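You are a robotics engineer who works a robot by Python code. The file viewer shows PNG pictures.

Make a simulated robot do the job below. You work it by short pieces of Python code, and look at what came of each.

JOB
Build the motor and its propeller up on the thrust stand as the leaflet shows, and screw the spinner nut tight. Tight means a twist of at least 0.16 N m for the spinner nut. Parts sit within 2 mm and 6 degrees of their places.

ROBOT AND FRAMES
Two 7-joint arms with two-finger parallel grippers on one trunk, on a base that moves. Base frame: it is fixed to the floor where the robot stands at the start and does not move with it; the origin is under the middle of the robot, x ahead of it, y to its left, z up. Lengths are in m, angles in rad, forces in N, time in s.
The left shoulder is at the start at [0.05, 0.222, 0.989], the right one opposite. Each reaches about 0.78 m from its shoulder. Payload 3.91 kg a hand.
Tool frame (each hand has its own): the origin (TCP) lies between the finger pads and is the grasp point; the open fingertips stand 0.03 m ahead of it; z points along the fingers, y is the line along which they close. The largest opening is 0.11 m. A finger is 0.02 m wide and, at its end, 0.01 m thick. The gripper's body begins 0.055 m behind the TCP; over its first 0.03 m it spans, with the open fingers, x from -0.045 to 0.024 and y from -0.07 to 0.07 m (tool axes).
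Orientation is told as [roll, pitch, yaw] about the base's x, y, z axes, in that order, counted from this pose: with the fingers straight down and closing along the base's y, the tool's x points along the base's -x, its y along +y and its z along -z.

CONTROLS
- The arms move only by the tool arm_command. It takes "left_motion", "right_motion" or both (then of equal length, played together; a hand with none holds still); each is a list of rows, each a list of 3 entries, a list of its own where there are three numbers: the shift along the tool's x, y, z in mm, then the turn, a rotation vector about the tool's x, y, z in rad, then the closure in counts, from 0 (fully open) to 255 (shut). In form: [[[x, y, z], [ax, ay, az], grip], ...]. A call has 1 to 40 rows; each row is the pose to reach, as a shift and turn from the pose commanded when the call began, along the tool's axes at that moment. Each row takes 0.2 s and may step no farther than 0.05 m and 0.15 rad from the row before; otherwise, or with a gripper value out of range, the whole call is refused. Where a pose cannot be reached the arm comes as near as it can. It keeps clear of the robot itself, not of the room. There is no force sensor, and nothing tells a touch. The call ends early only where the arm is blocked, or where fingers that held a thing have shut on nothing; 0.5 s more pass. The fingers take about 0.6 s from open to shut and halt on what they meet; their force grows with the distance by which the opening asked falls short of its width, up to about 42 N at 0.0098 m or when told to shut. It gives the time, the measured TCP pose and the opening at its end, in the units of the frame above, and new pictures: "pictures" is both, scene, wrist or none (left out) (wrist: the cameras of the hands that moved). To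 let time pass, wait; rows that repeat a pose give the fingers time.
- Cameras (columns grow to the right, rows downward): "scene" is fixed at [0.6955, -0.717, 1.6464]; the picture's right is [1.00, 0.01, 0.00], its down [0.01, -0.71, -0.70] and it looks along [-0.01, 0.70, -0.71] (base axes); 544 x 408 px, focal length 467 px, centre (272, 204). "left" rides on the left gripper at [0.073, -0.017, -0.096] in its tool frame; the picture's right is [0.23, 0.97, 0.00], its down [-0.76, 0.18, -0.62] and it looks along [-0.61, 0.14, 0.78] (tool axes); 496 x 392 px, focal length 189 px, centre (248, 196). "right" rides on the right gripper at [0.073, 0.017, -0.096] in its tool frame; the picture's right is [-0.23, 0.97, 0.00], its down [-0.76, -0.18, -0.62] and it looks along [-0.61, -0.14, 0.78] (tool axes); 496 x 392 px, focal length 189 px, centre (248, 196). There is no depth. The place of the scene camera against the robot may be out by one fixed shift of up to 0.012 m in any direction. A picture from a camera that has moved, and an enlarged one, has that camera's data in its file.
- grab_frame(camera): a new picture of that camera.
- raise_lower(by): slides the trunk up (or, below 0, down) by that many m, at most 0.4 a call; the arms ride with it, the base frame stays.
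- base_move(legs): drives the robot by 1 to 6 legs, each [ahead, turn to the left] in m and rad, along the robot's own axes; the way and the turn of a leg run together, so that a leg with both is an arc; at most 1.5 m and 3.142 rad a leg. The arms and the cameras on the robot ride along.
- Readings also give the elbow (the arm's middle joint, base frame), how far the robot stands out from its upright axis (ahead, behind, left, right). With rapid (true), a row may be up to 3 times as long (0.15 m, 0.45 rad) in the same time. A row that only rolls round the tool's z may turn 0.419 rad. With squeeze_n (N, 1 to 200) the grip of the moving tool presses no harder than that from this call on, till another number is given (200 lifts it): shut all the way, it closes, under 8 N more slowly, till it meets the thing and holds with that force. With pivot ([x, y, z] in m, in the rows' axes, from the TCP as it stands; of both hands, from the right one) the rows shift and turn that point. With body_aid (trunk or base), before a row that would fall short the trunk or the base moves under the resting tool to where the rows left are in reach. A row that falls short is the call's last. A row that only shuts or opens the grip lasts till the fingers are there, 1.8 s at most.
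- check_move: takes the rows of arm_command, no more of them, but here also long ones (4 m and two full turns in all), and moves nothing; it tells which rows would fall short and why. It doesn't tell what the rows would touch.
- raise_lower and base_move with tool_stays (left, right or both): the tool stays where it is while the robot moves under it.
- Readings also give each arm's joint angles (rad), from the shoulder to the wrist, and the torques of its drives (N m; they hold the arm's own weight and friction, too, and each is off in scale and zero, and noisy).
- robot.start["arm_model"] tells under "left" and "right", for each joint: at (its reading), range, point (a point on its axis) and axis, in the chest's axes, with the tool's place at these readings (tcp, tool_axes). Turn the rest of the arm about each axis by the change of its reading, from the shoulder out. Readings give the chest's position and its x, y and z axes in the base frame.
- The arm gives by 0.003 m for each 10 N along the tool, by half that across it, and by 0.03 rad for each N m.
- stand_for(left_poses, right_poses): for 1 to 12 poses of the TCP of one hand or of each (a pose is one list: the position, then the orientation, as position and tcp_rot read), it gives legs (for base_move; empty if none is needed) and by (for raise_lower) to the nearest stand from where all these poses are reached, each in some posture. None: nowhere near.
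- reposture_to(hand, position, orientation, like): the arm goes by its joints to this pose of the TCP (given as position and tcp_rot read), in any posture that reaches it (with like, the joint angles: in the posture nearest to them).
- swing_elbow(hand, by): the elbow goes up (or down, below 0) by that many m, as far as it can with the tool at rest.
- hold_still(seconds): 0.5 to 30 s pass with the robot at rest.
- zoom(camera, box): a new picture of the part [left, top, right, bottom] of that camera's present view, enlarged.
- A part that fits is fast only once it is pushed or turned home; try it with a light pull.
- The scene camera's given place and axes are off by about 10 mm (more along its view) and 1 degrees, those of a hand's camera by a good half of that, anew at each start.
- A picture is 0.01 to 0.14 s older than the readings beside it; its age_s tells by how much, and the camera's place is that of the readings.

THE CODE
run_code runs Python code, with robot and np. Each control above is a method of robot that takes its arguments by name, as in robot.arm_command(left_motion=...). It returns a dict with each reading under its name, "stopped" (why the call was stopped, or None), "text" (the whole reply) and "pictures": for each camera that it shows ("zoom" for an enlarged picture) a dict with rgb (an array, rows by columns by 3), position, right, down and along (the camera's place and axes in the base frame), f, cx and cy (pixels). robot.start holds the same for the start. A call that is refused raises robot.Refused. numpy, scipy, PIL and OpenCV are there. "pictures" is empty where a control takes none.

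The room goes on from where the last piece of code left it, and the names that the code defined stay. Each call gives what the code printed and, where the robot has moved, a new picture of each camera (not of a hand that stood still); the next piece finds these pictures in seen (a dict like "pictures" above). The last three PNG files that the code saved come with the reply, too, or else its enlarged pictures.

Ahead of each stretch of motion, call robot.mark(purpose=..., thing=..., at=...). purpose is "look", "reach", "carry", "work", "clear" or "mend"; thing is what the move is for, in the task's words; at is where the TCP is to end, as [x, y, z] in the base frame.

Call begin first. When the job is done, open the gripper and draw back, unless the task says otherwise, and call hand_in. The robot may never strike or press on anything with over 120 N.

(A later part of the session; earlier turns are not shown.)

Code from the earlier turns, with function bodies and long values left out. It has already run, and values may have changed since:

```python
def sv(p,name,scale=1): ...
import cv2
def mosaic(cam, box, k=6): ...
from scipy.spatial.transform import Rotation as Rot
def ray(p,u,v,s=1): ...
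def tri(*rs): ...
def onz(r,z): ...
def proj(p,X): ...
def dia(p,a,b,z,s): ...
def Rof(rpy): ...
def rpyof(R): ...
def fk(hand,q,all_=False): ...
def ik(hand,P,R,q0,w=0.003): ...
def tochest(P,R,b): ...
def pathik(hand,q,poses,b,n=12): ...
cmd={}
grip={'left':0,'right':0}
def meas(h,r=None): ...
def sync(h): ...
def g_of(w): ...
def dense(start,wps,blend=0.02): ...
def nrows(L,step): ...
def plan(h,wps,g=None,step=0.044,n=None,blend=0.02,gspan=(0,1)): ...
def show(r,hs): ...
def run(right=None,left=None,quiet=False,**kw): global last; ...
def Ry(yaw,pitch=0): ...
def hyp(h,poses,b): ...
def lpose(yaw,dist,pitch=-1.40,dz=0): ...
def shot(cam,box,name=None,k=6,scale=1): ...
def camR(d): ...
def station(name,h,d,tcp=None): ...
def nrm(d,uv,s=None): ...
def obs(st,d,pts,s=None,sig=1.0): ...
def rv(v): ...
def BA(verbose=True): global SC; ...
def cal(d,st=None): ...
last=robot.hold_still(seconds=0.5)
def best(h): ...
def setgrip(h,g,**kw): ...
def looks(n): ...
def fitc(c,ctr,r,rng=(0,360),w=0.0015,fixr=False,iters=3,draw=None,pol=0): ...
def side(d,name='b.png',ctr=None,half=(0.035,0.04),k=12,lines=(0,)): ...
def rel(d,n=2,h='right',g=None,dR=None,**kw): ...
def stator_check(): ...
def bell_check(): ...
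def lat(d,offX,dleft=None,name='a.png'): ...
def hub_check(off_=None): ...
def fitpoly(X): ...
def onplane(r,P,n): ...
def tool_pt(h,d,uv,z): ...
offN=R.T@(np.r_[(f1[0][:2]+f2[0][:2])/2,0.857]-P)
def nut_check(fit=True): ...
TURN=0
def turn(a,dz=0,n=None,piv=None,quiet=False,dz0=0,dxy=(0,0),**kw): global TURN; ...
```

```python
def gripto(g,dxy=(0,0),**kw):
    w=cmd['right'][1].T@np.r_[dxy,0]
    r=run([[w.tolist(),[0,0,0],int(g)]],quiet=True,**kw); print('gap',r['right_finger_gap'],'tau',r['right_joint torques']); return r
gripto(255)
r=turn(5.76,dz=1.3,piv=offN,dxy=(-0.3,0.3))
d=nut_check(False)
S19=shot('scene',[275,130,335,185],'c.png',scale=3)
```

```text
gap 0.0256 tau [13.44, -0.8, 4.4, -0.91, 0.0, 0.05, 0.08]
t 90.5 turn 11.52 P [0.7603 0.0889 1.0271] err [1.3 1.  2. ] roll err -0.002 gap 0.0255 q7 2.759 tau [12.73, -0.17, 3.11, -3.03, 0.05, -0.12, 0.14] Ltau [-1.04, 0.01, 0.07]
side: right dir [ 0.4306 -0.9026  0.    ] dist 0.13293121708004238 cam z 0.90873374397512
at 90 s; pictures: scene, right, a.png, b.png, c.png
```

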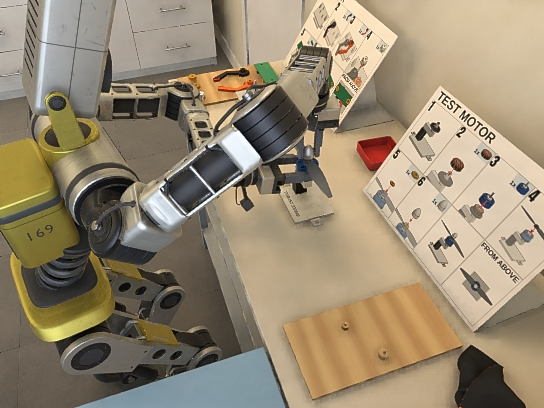

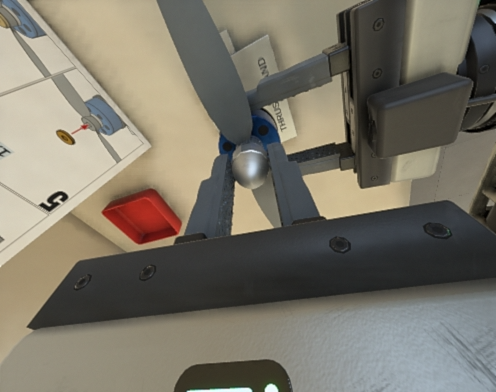

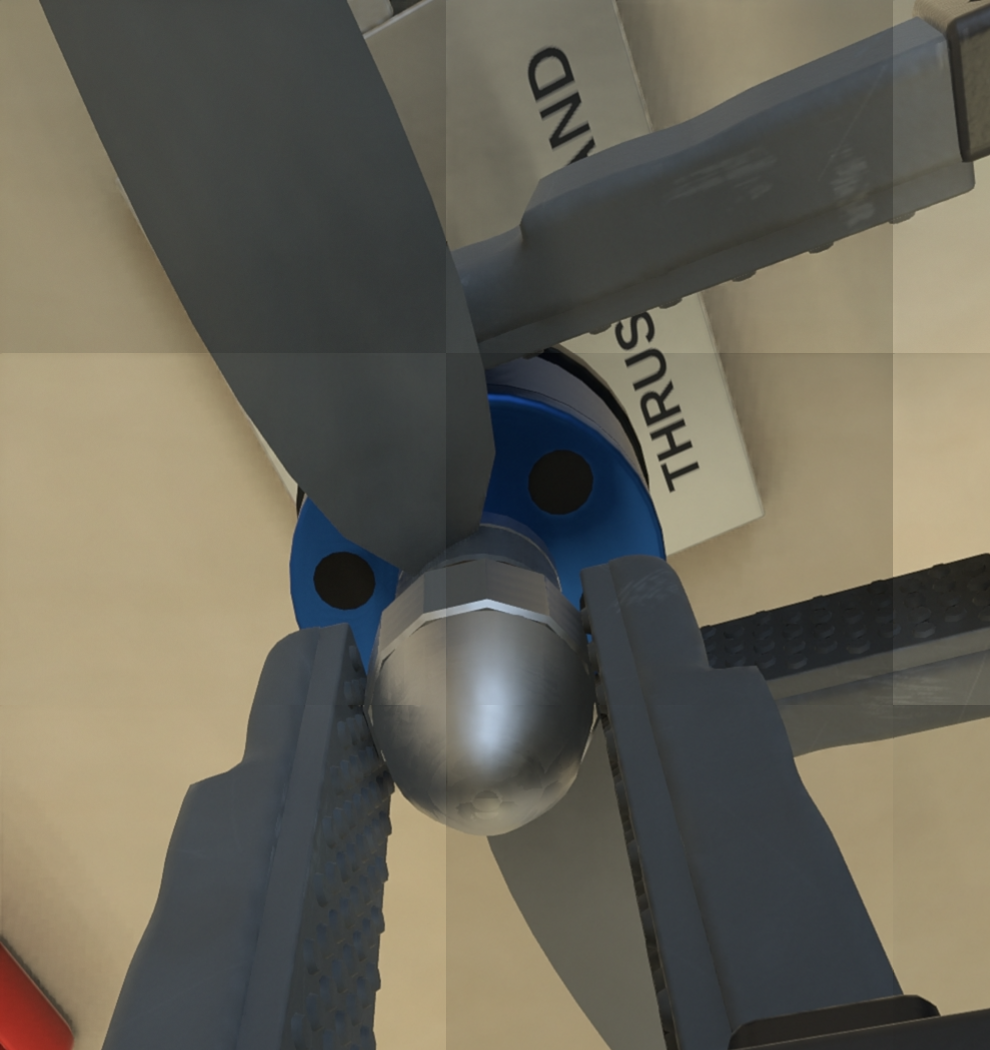

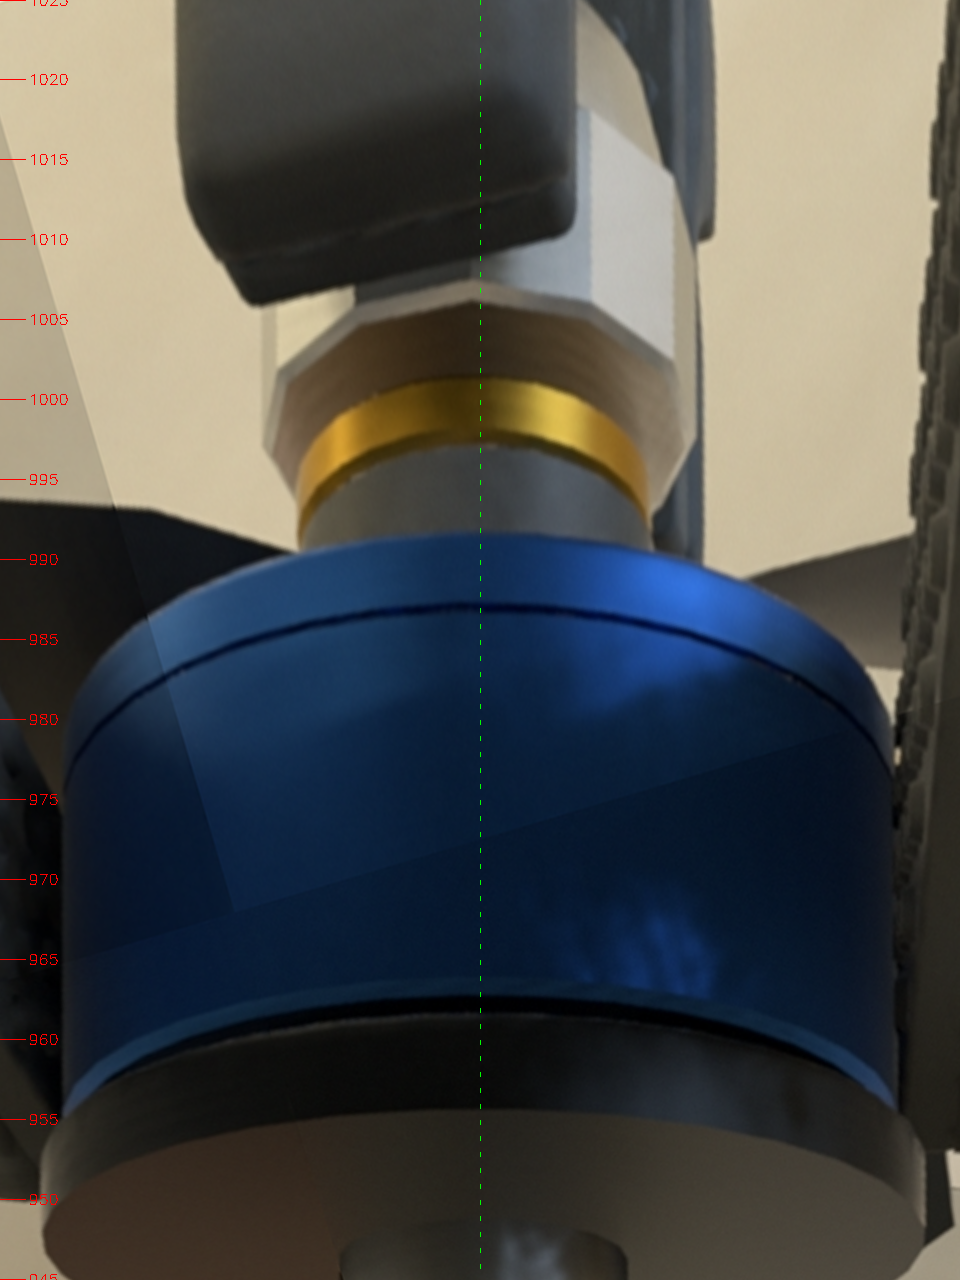

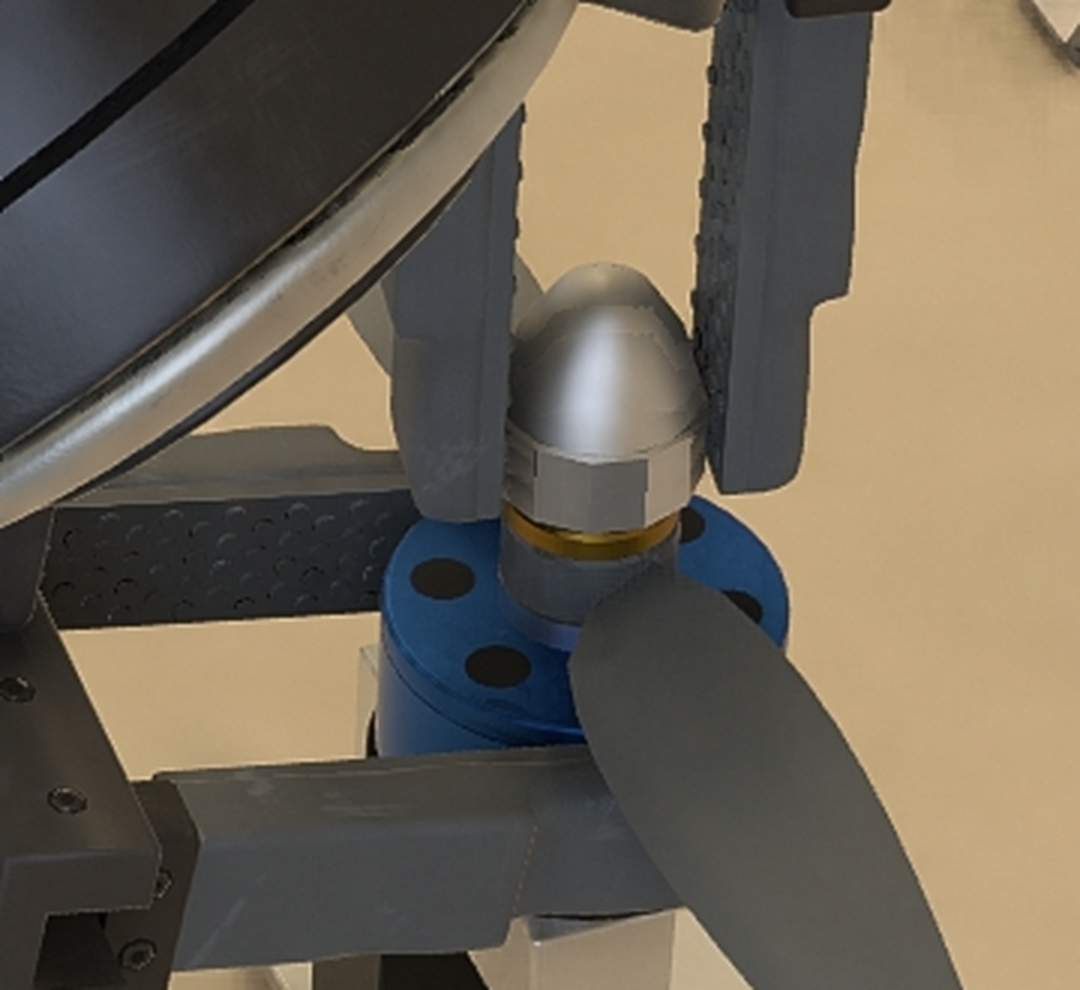

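```python
gripto(g_of(0.036))
r=turn(-5.76,dz=0,piv=offN,n=14)
gripto(255)
r=turn(5.76,dz=1.2,piv=offN)
d=nut_check(False)
S19=shot('scene',[275,130,335,185],'c.png',scale=3)
```

```text
gap 0.037 tau [12.63, -0.38, 3.01, -3.3, 0.04, -0.01, 0.05]
t 94.3 turn 11.52 P [0.7579 0.0882 1.0268] err [-0.7  0.2  1.7] roll err -0.005 gap 0.037 q7 -2.793 tau [13.12, -0.52, 4.55, -0.49, 0.13, -0.15, 0.05] Ltau [-0.97, 0.15, -0.01]
gap 0.0255 tau [13.83, -1.54, 4.66, -1.03, 0.1, -0.46, 0.05]
t 98.9 turn 17.28 P [0.7592 0.0881 1.0255] err [0.2 0.2 1.6] roll err 0.007 gap 0.0254 q7 2.782 tau [11.93, -1.07, 3.26, -2.31, 0.35, -0.67, 0.15] Ltau [-1.04, 0.26, -0.01]
side: right dir [ 0.4306 -0.9025  0.    ] dist 0.1327584117245982 cam z 0.9087441322751812
at 99 s; pictures: scene, a.png, b.png, c.png
```

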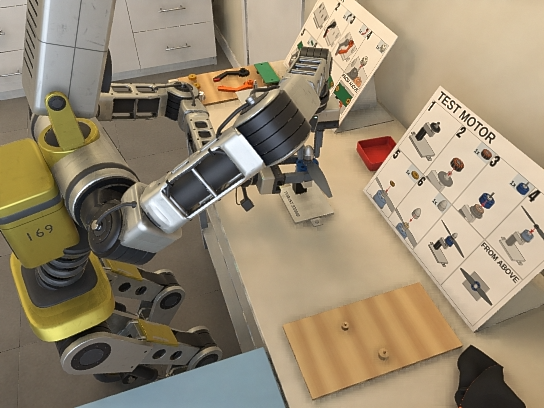

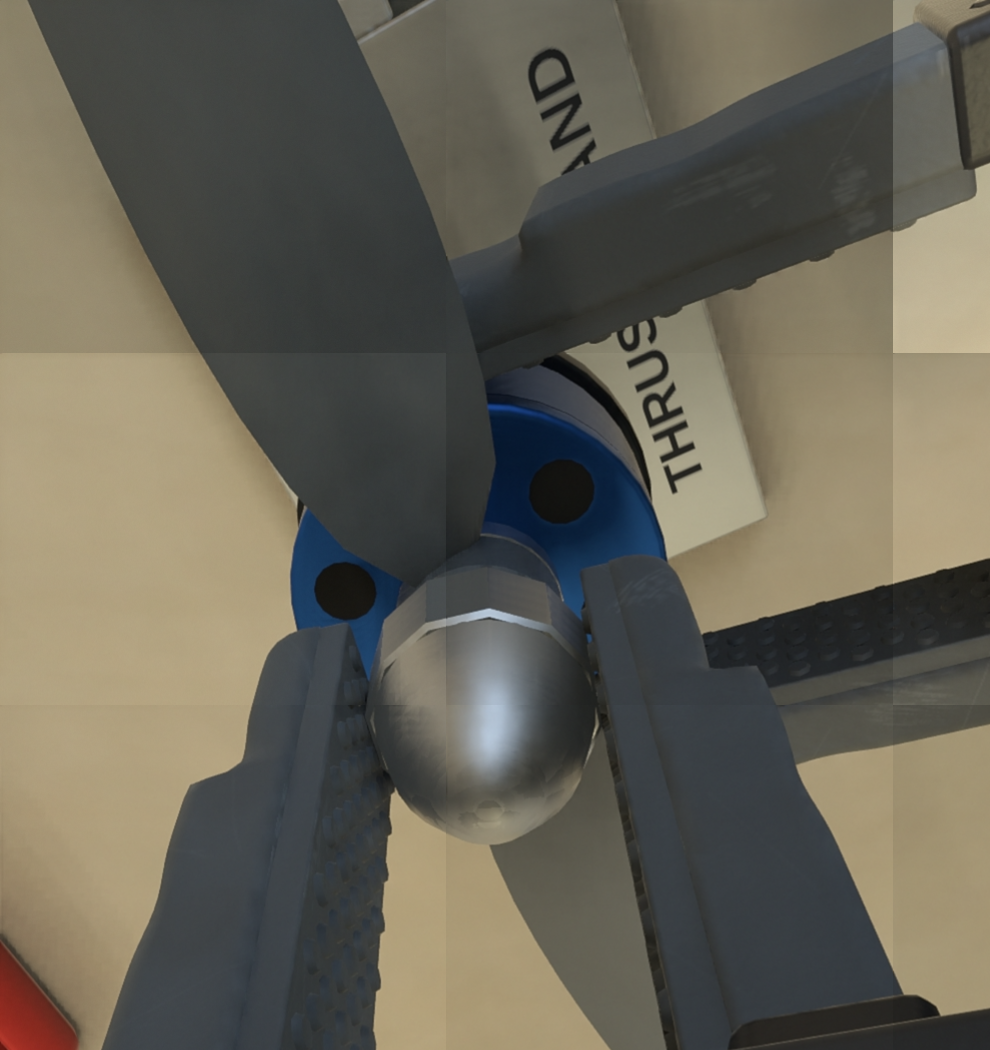

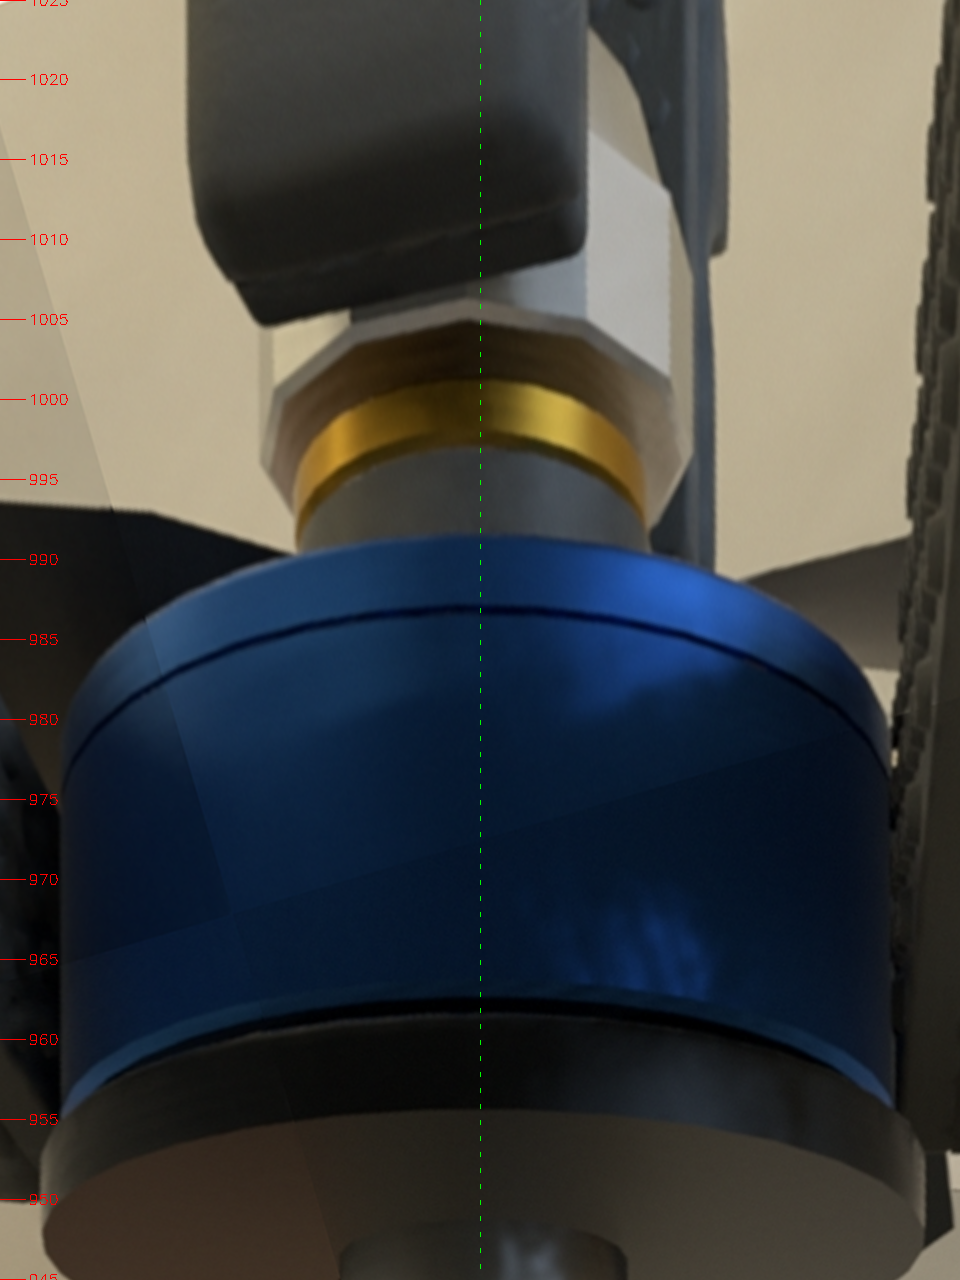

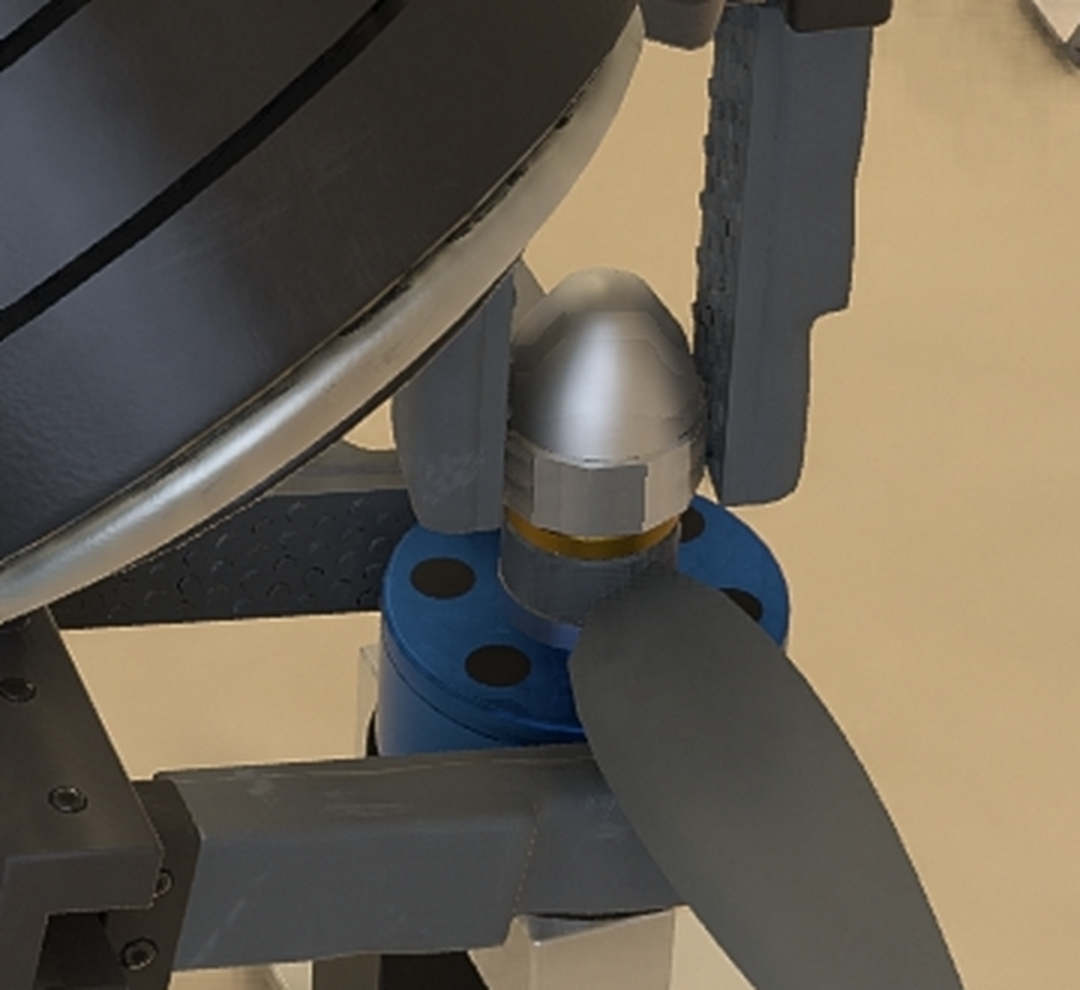

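```python
gripto(g_of(0.036))
r=turn(-5.76,dz=0,piv=offN,n=14,dxy=(0.4,-0.2))
gripto(255)
r=turn(3.9,dz=0.8,piv=offN)
if r['right_joint torques'][6]<0.23:
    r=turn(1.86,dz=0.3,piv=offN)
d=nut_check(False)
S19=shot('scene',[275,130,335,185],'c.png',scale=3)
```

```text
gap 0.0367 tau [12.47, 0.02, 3.4, -2.93, -0.02, -0.07, 0.03]
t 102.7 turn 17.28 P [0.7594 0.0887 1.025 ] err [0.4 0.9 1.1] roll err -0.002 gap 0.0367 q7 -2.789 tau [14.25, -0.85, 4.2, -0.74, 0.05, 0.04, 0.08] Ltau [-1.07, 0.06, 0.05]
gap 0.0253 tau [13.89, -0.49, 4.36, -0.46, 0.17, -0.08, 0.02]
t 106.3 turn 21.18 P [0.7596 0.0892 1.0244] err [-0.5  0.6  1.3] roll err 0.003 gap 0.0253 q7 1.026 tau [13.86, -1.89, 4.24, -1.91, 0.01, -0.86, 0.14] Ltau [-1.02, 0.32, -0.07]
t 107.8 turn 23.04 P [0.7602 0.0881 1.0218] err [ 0.8  0.4 -1. ] roll err 0.005 gap 0.0252 q7 2.779 tau [13.58, -0.84, 3.02, -3.47, 0.0, -0.11, 0.12] Ltau [-1.14, 0.15, 0.08]
side: right dir [ 0.4296 -0.903   0.    ] dist 0.13257291294788268 cam z 0.9087222290328303
at 108 s; pictures: scene, a.png, b.png, c.png
```

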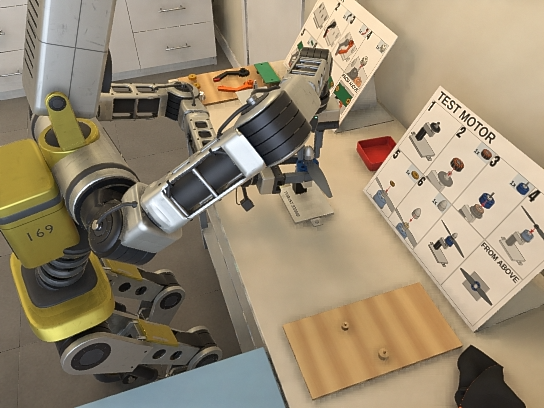

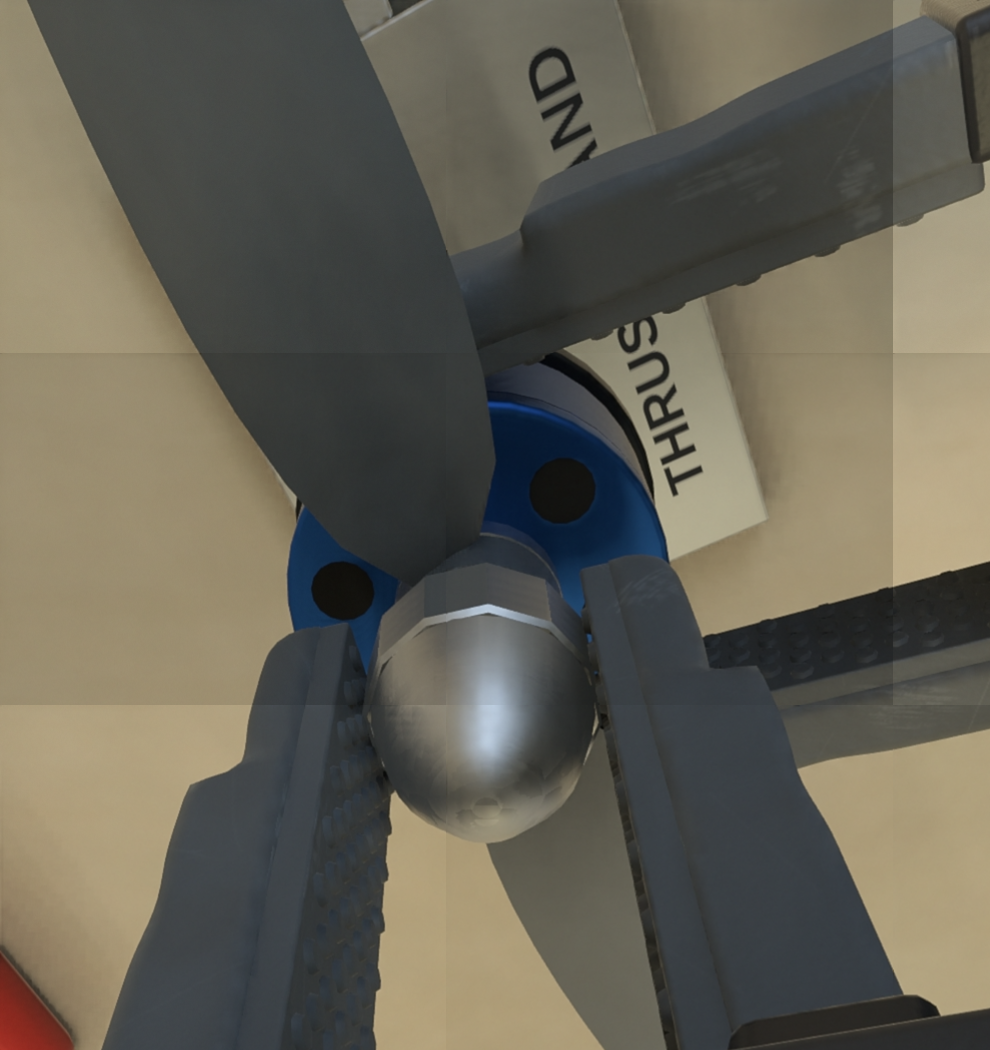

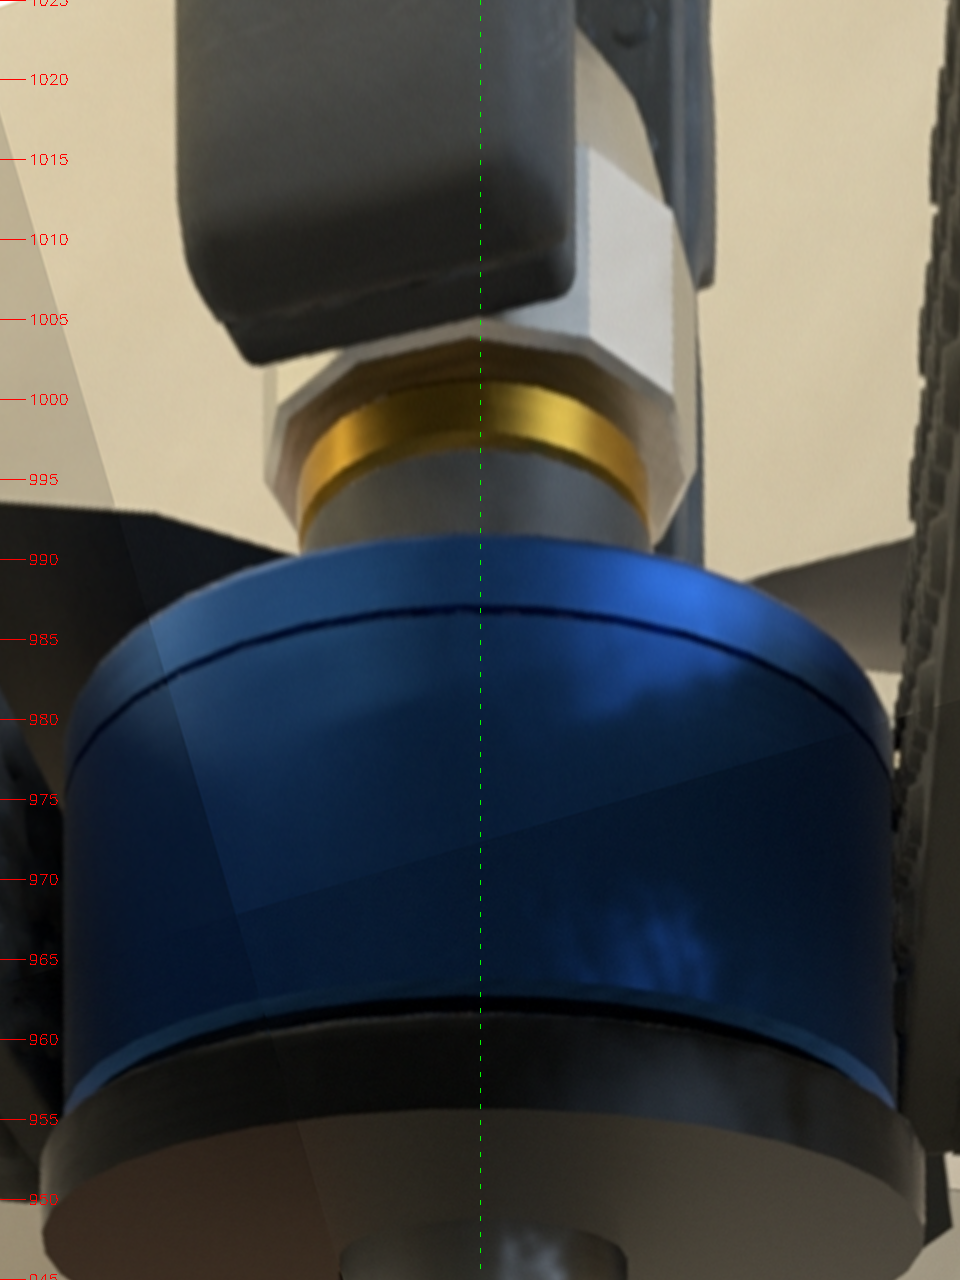

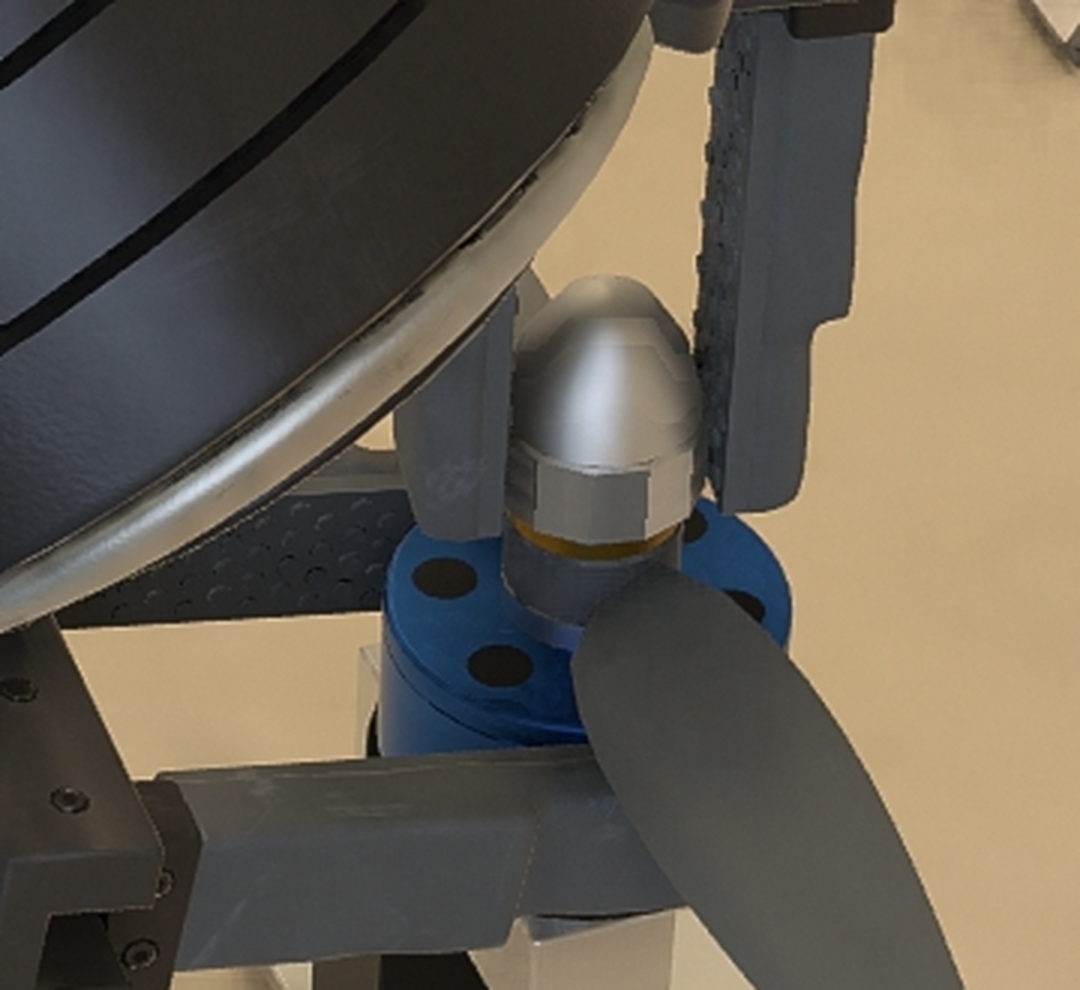

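```python
def lframe(): return cv2.GaussianBlur(robot.grab_frame(camera='left')['pictures']['left']['rgb'].astype(np.float32).mean(2),(0,0),1)
def propmoved():
    f=lframe(); return round(float(np.abs(f-LF0)[158:200,65:165].max()),1)
gripto(g_of(0.036))
r=turn(-5.76,dz=0,piv=offN,n=14)
gripto(255)
LF0=lframe()
r=turn(1.2,dz=0.4,piv=offN); print(propmoved())
while TURN<23.04+5.3 and r['right_joint torques'][6]<0.21 and propmoved()<45 and not r['stopped']:
    r=turn(0.38,dz=0.06,piv=offN,n=2); print(propmoved())
d=nut_check(False)
```

```text
gap 0.0363 tau [12.91, -0.38, 3.19, -2.87, 0.06, -0.05, 0.06]
t 111.6 turn 23.04 P [0.7595 0.0889 1.0227] err [ 0.5  1.1 -0.1] roll err 0.001 gap 0.0363 q7 -2.793 tau [13.53, -0.86, 4.63, -1.0, 0.04, -0.06, 0.05] Ltau [-1.03, -0.09, 0.06]
gap 0.0258 tau [13.99, -0.78, 4.51, 0.14, 0.57, -0.13, 0.13]
t 113.9 turn 24.24 P [0.7594 0.0876 1.0227] err [ 0.7 -1.   0.3] roll err 0.007 gap 0.0258 q7 -1.604 tau [13.07, -2.57, 4.44, -0.28, 0.73, -0.69, 0.15] Ltau [-1.0, 0.18, -0.17]
16.6
t 114.8 turn 24.62 P [0.7594 0.0872 1.0226] err [ 0.6 -1.7  0.2] roll err 0.006 gap 0.0258 q7 -1.223 tau [12.41, -2.52, 4.68, -0.48, 0.78, -0.66, 0.16] Ltau [-1.01, 0.24, -0.16]
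13.3
t 115.5 turn 25.00 P [0.76   0.0876 1.0229] err [ 1.  -1.5  0.6] roll err -0.004 gap 0.0259 q7 -0.855 tau [13.53, -1.78, 4.65, -1.33, 0.23, -0.54, 0.29] Ltau [-1.04, 0.11, 0.06]
25.8
side: right dir [ 0.4267 -0.9044  0.    ] dist 0.13255799215391123 cam z 0.9086933286795613
at 116 s; pictures: scene, right, a.png, b.png
```

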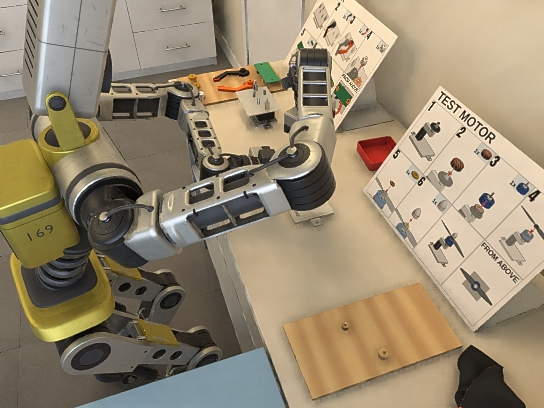

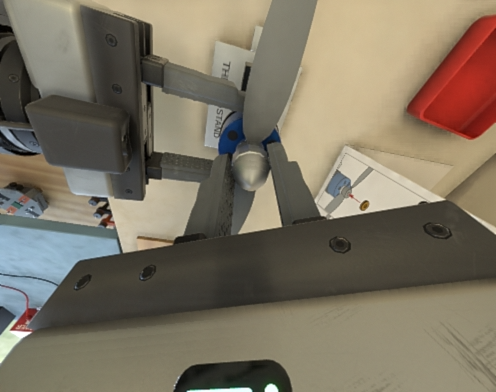

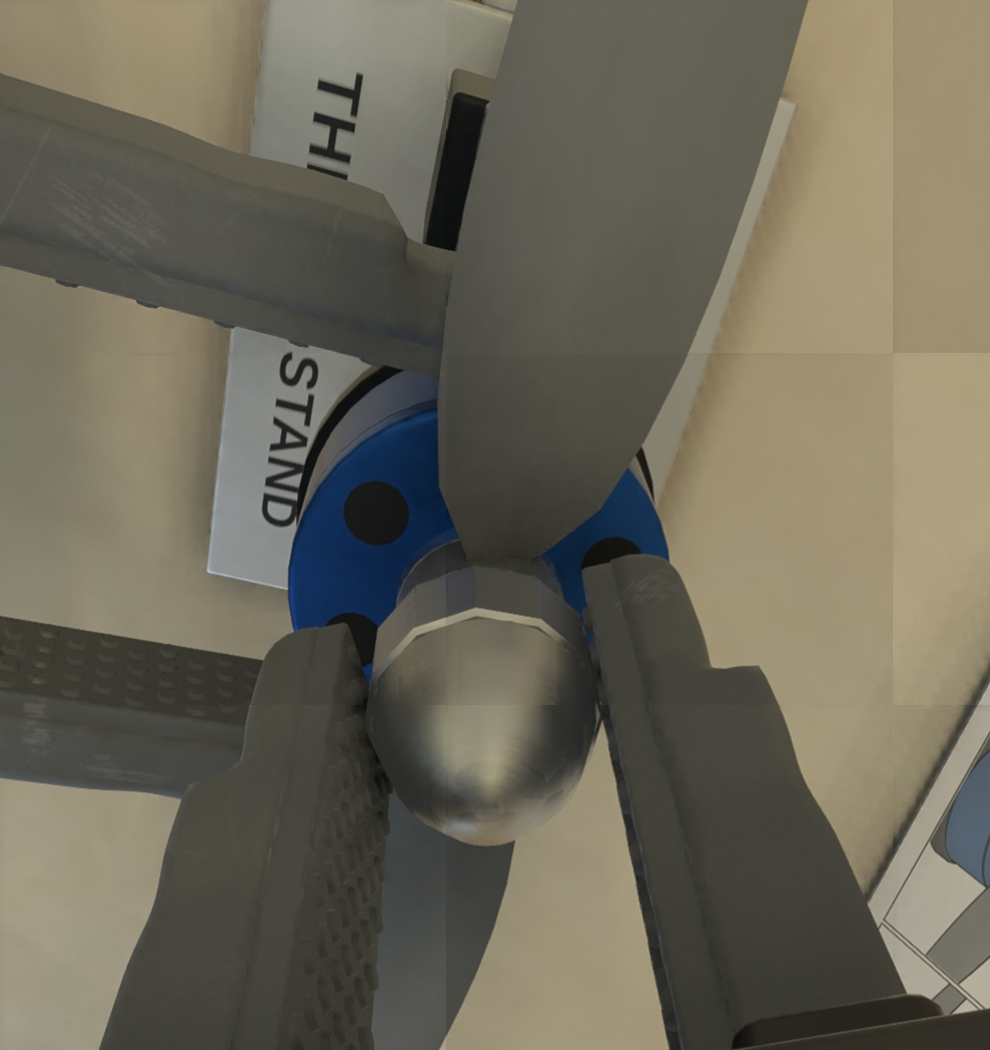

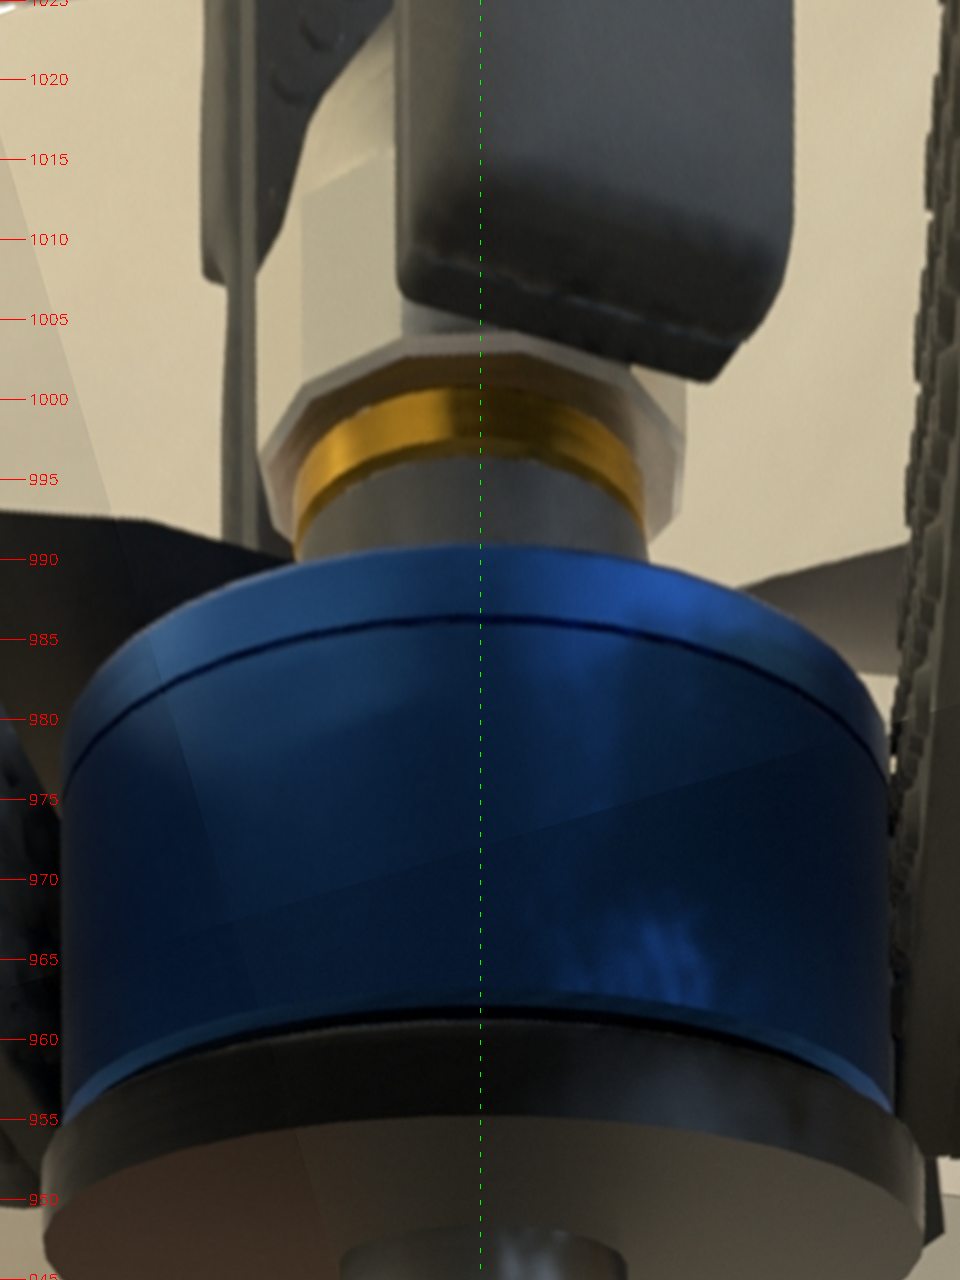

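```python
for i in range(4):
    r=turn(0.06,piv=offN,n=1,squeeze_n=22); print(propmoved())
    if r['right_joint torques'][6]>=0.39 or r['stopped']: break
d=nut_check(False)
```

```text
t 116.1 turn 25.06 P [0.76   0.0877 1.0229] err [ 1.  -1.4  0.6] roll err -0.006 gap 0.0255 q7 -0.799 tau [12.81, -0.5, 4.06, -0.76, 0.25, -0.43, 0.31] Ltau [-0.97, 0.16, 0.01]
25.2
t 116.7 turn 25.12 P [0.759  0.0898 1.0233] err [-0.   0.7  1. ] roll err -0.002 gap 0.0259 q7 -0.738 tau [12.84, -1.42, 3.59, -1.34, 0.2, -0.6, 0.35] Ltau [-1.23, 0.24, 0.06]
25.7
t 117.4 turn 25.18 P [0.7592 0.09   1.0233] err [0.1 0.9 1. ] roll err -0.006 gap 0.0259 q7 -0.684 tau [13.38, 0.07, 4.37, -1.67, -0.26, -0.37, 0.26] Ltau [-1.01, 0.02, 0.11]
17.1
t 117.9 turn 25.24 P [0.7593 0.0899 1.0232] err [0.2 0.8 0.9] roll err -0.009 gap 0.0259 q7 -0.627 tau [13.1, -0.65, 3.45, -1.05, 0.07, -0.24, 0.28] Ltau [-1.01, -0.13, 0.05]
21.8
side: right dir [ 0.4276 -0.9039  0.    ] dist 0.13239347135334137 cam z 0.908626138234494
at 118 s; pictures: scene, right, a.png, b.png
```

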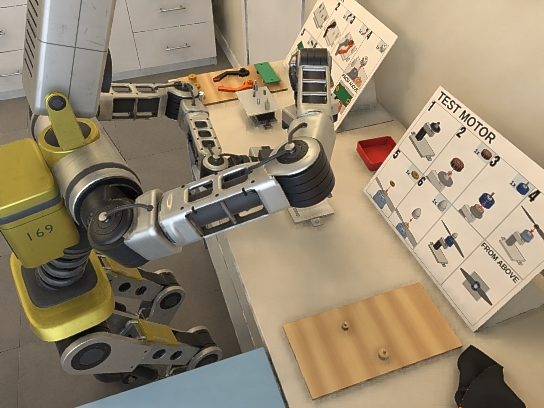

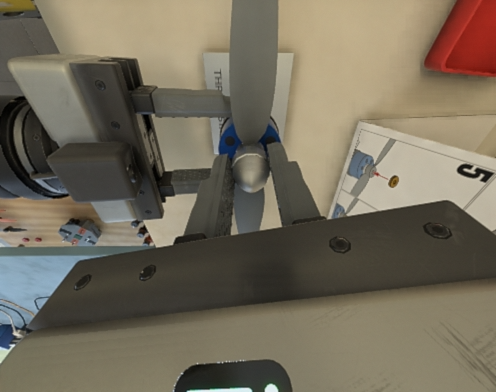

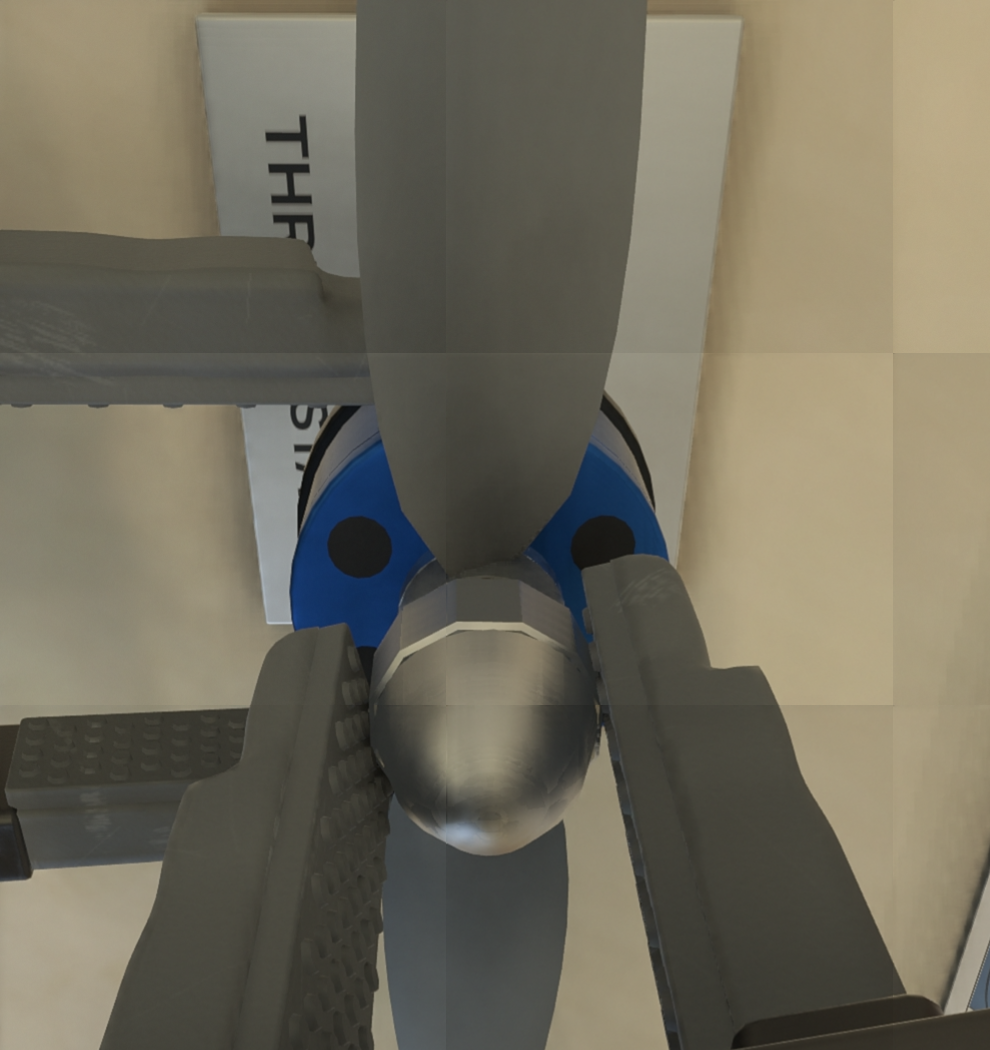

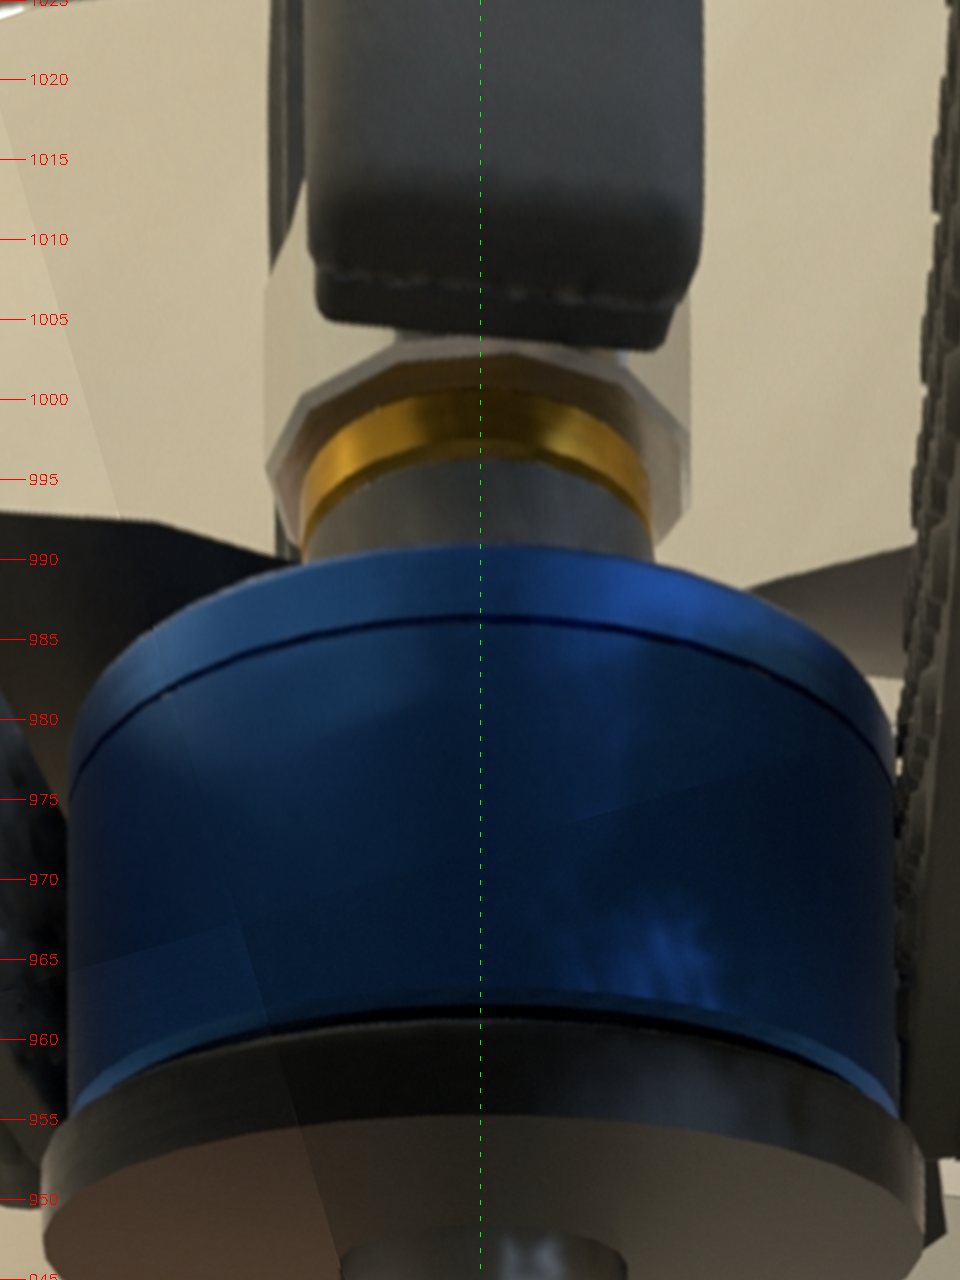

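```python
for i in range(5):
    r=turn(0.09,piv=np.array([-0.0015,0,0]),n=1,squeeze_n=33); print(propmoved())
    if r['right_joint torques'][6]>=0.39 or r['stopped'] or propmoved()>50: break
d=nut_check(False)
```

```text
t 118.6 turn 25.33 P [0.7591 0.0896 1.0222] err [-0.1  0.4 -0.1] roll err -0.005 gap 0.0255 q7 -0.538 tau [13.77, -0.77, 4.43, -1.65, -0.09, -0.37, 0.22] Ltau [-1.0, -0.12, 0.04]
37.7
t 119.3 turn 25.42 P [0.7591 0.0898 1.0222] err [-0.3  0.5 -0.1] roll err -0.006 gap 0.0253 q7 -0.447 tau [13.98, -0.49, 4.32, -1.32, 0.08, -0.24, 0.27] Ltau [-0.98, 0.06, 0.0]
13.2
t 119.9 turn 25.51 P [0.7591 0.0899 1.0222] err [-0.4  0.6 -0.1] roll err -0.003 gap 0.0252 q7 -0.356 tau [14.1, -0.84, 4.03, -1.57, 0.14, -0.14, 0.35] Ltau [-0.94, -0.13, 0.08]
38.5
t 120.5 turn 25.60 P [0.7592 0.0894 1.0222] err [-0.4  0.1 -0.1] roll err -0.009 gap 0.0253 q7 -0.272 tau [13.37, -0.54, 3.95, -1.86, 0.18, 0.36, 0.32] Ltau [-0.88, -0.37, 0.12]
32.0
t 121.1 turn 25.69 P [0.7594 0.0895 1.0221] err [-0.4  0.1 -0.2] roll err -0.005 gap 0.0254 q7 -0.187 tau [13.56, -0.65, 3.92, -1.32, 0.24, 0.03, 0.44] Ltau [-1.11, -0.27, 0.16]
31.9
side: right dir [ 0.4257 -0.9049  0.    ] dist 0.13227741595523648 cam z 0.9088714985179775
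at 121 s; pictures: scene, right, a.png, b.png
```

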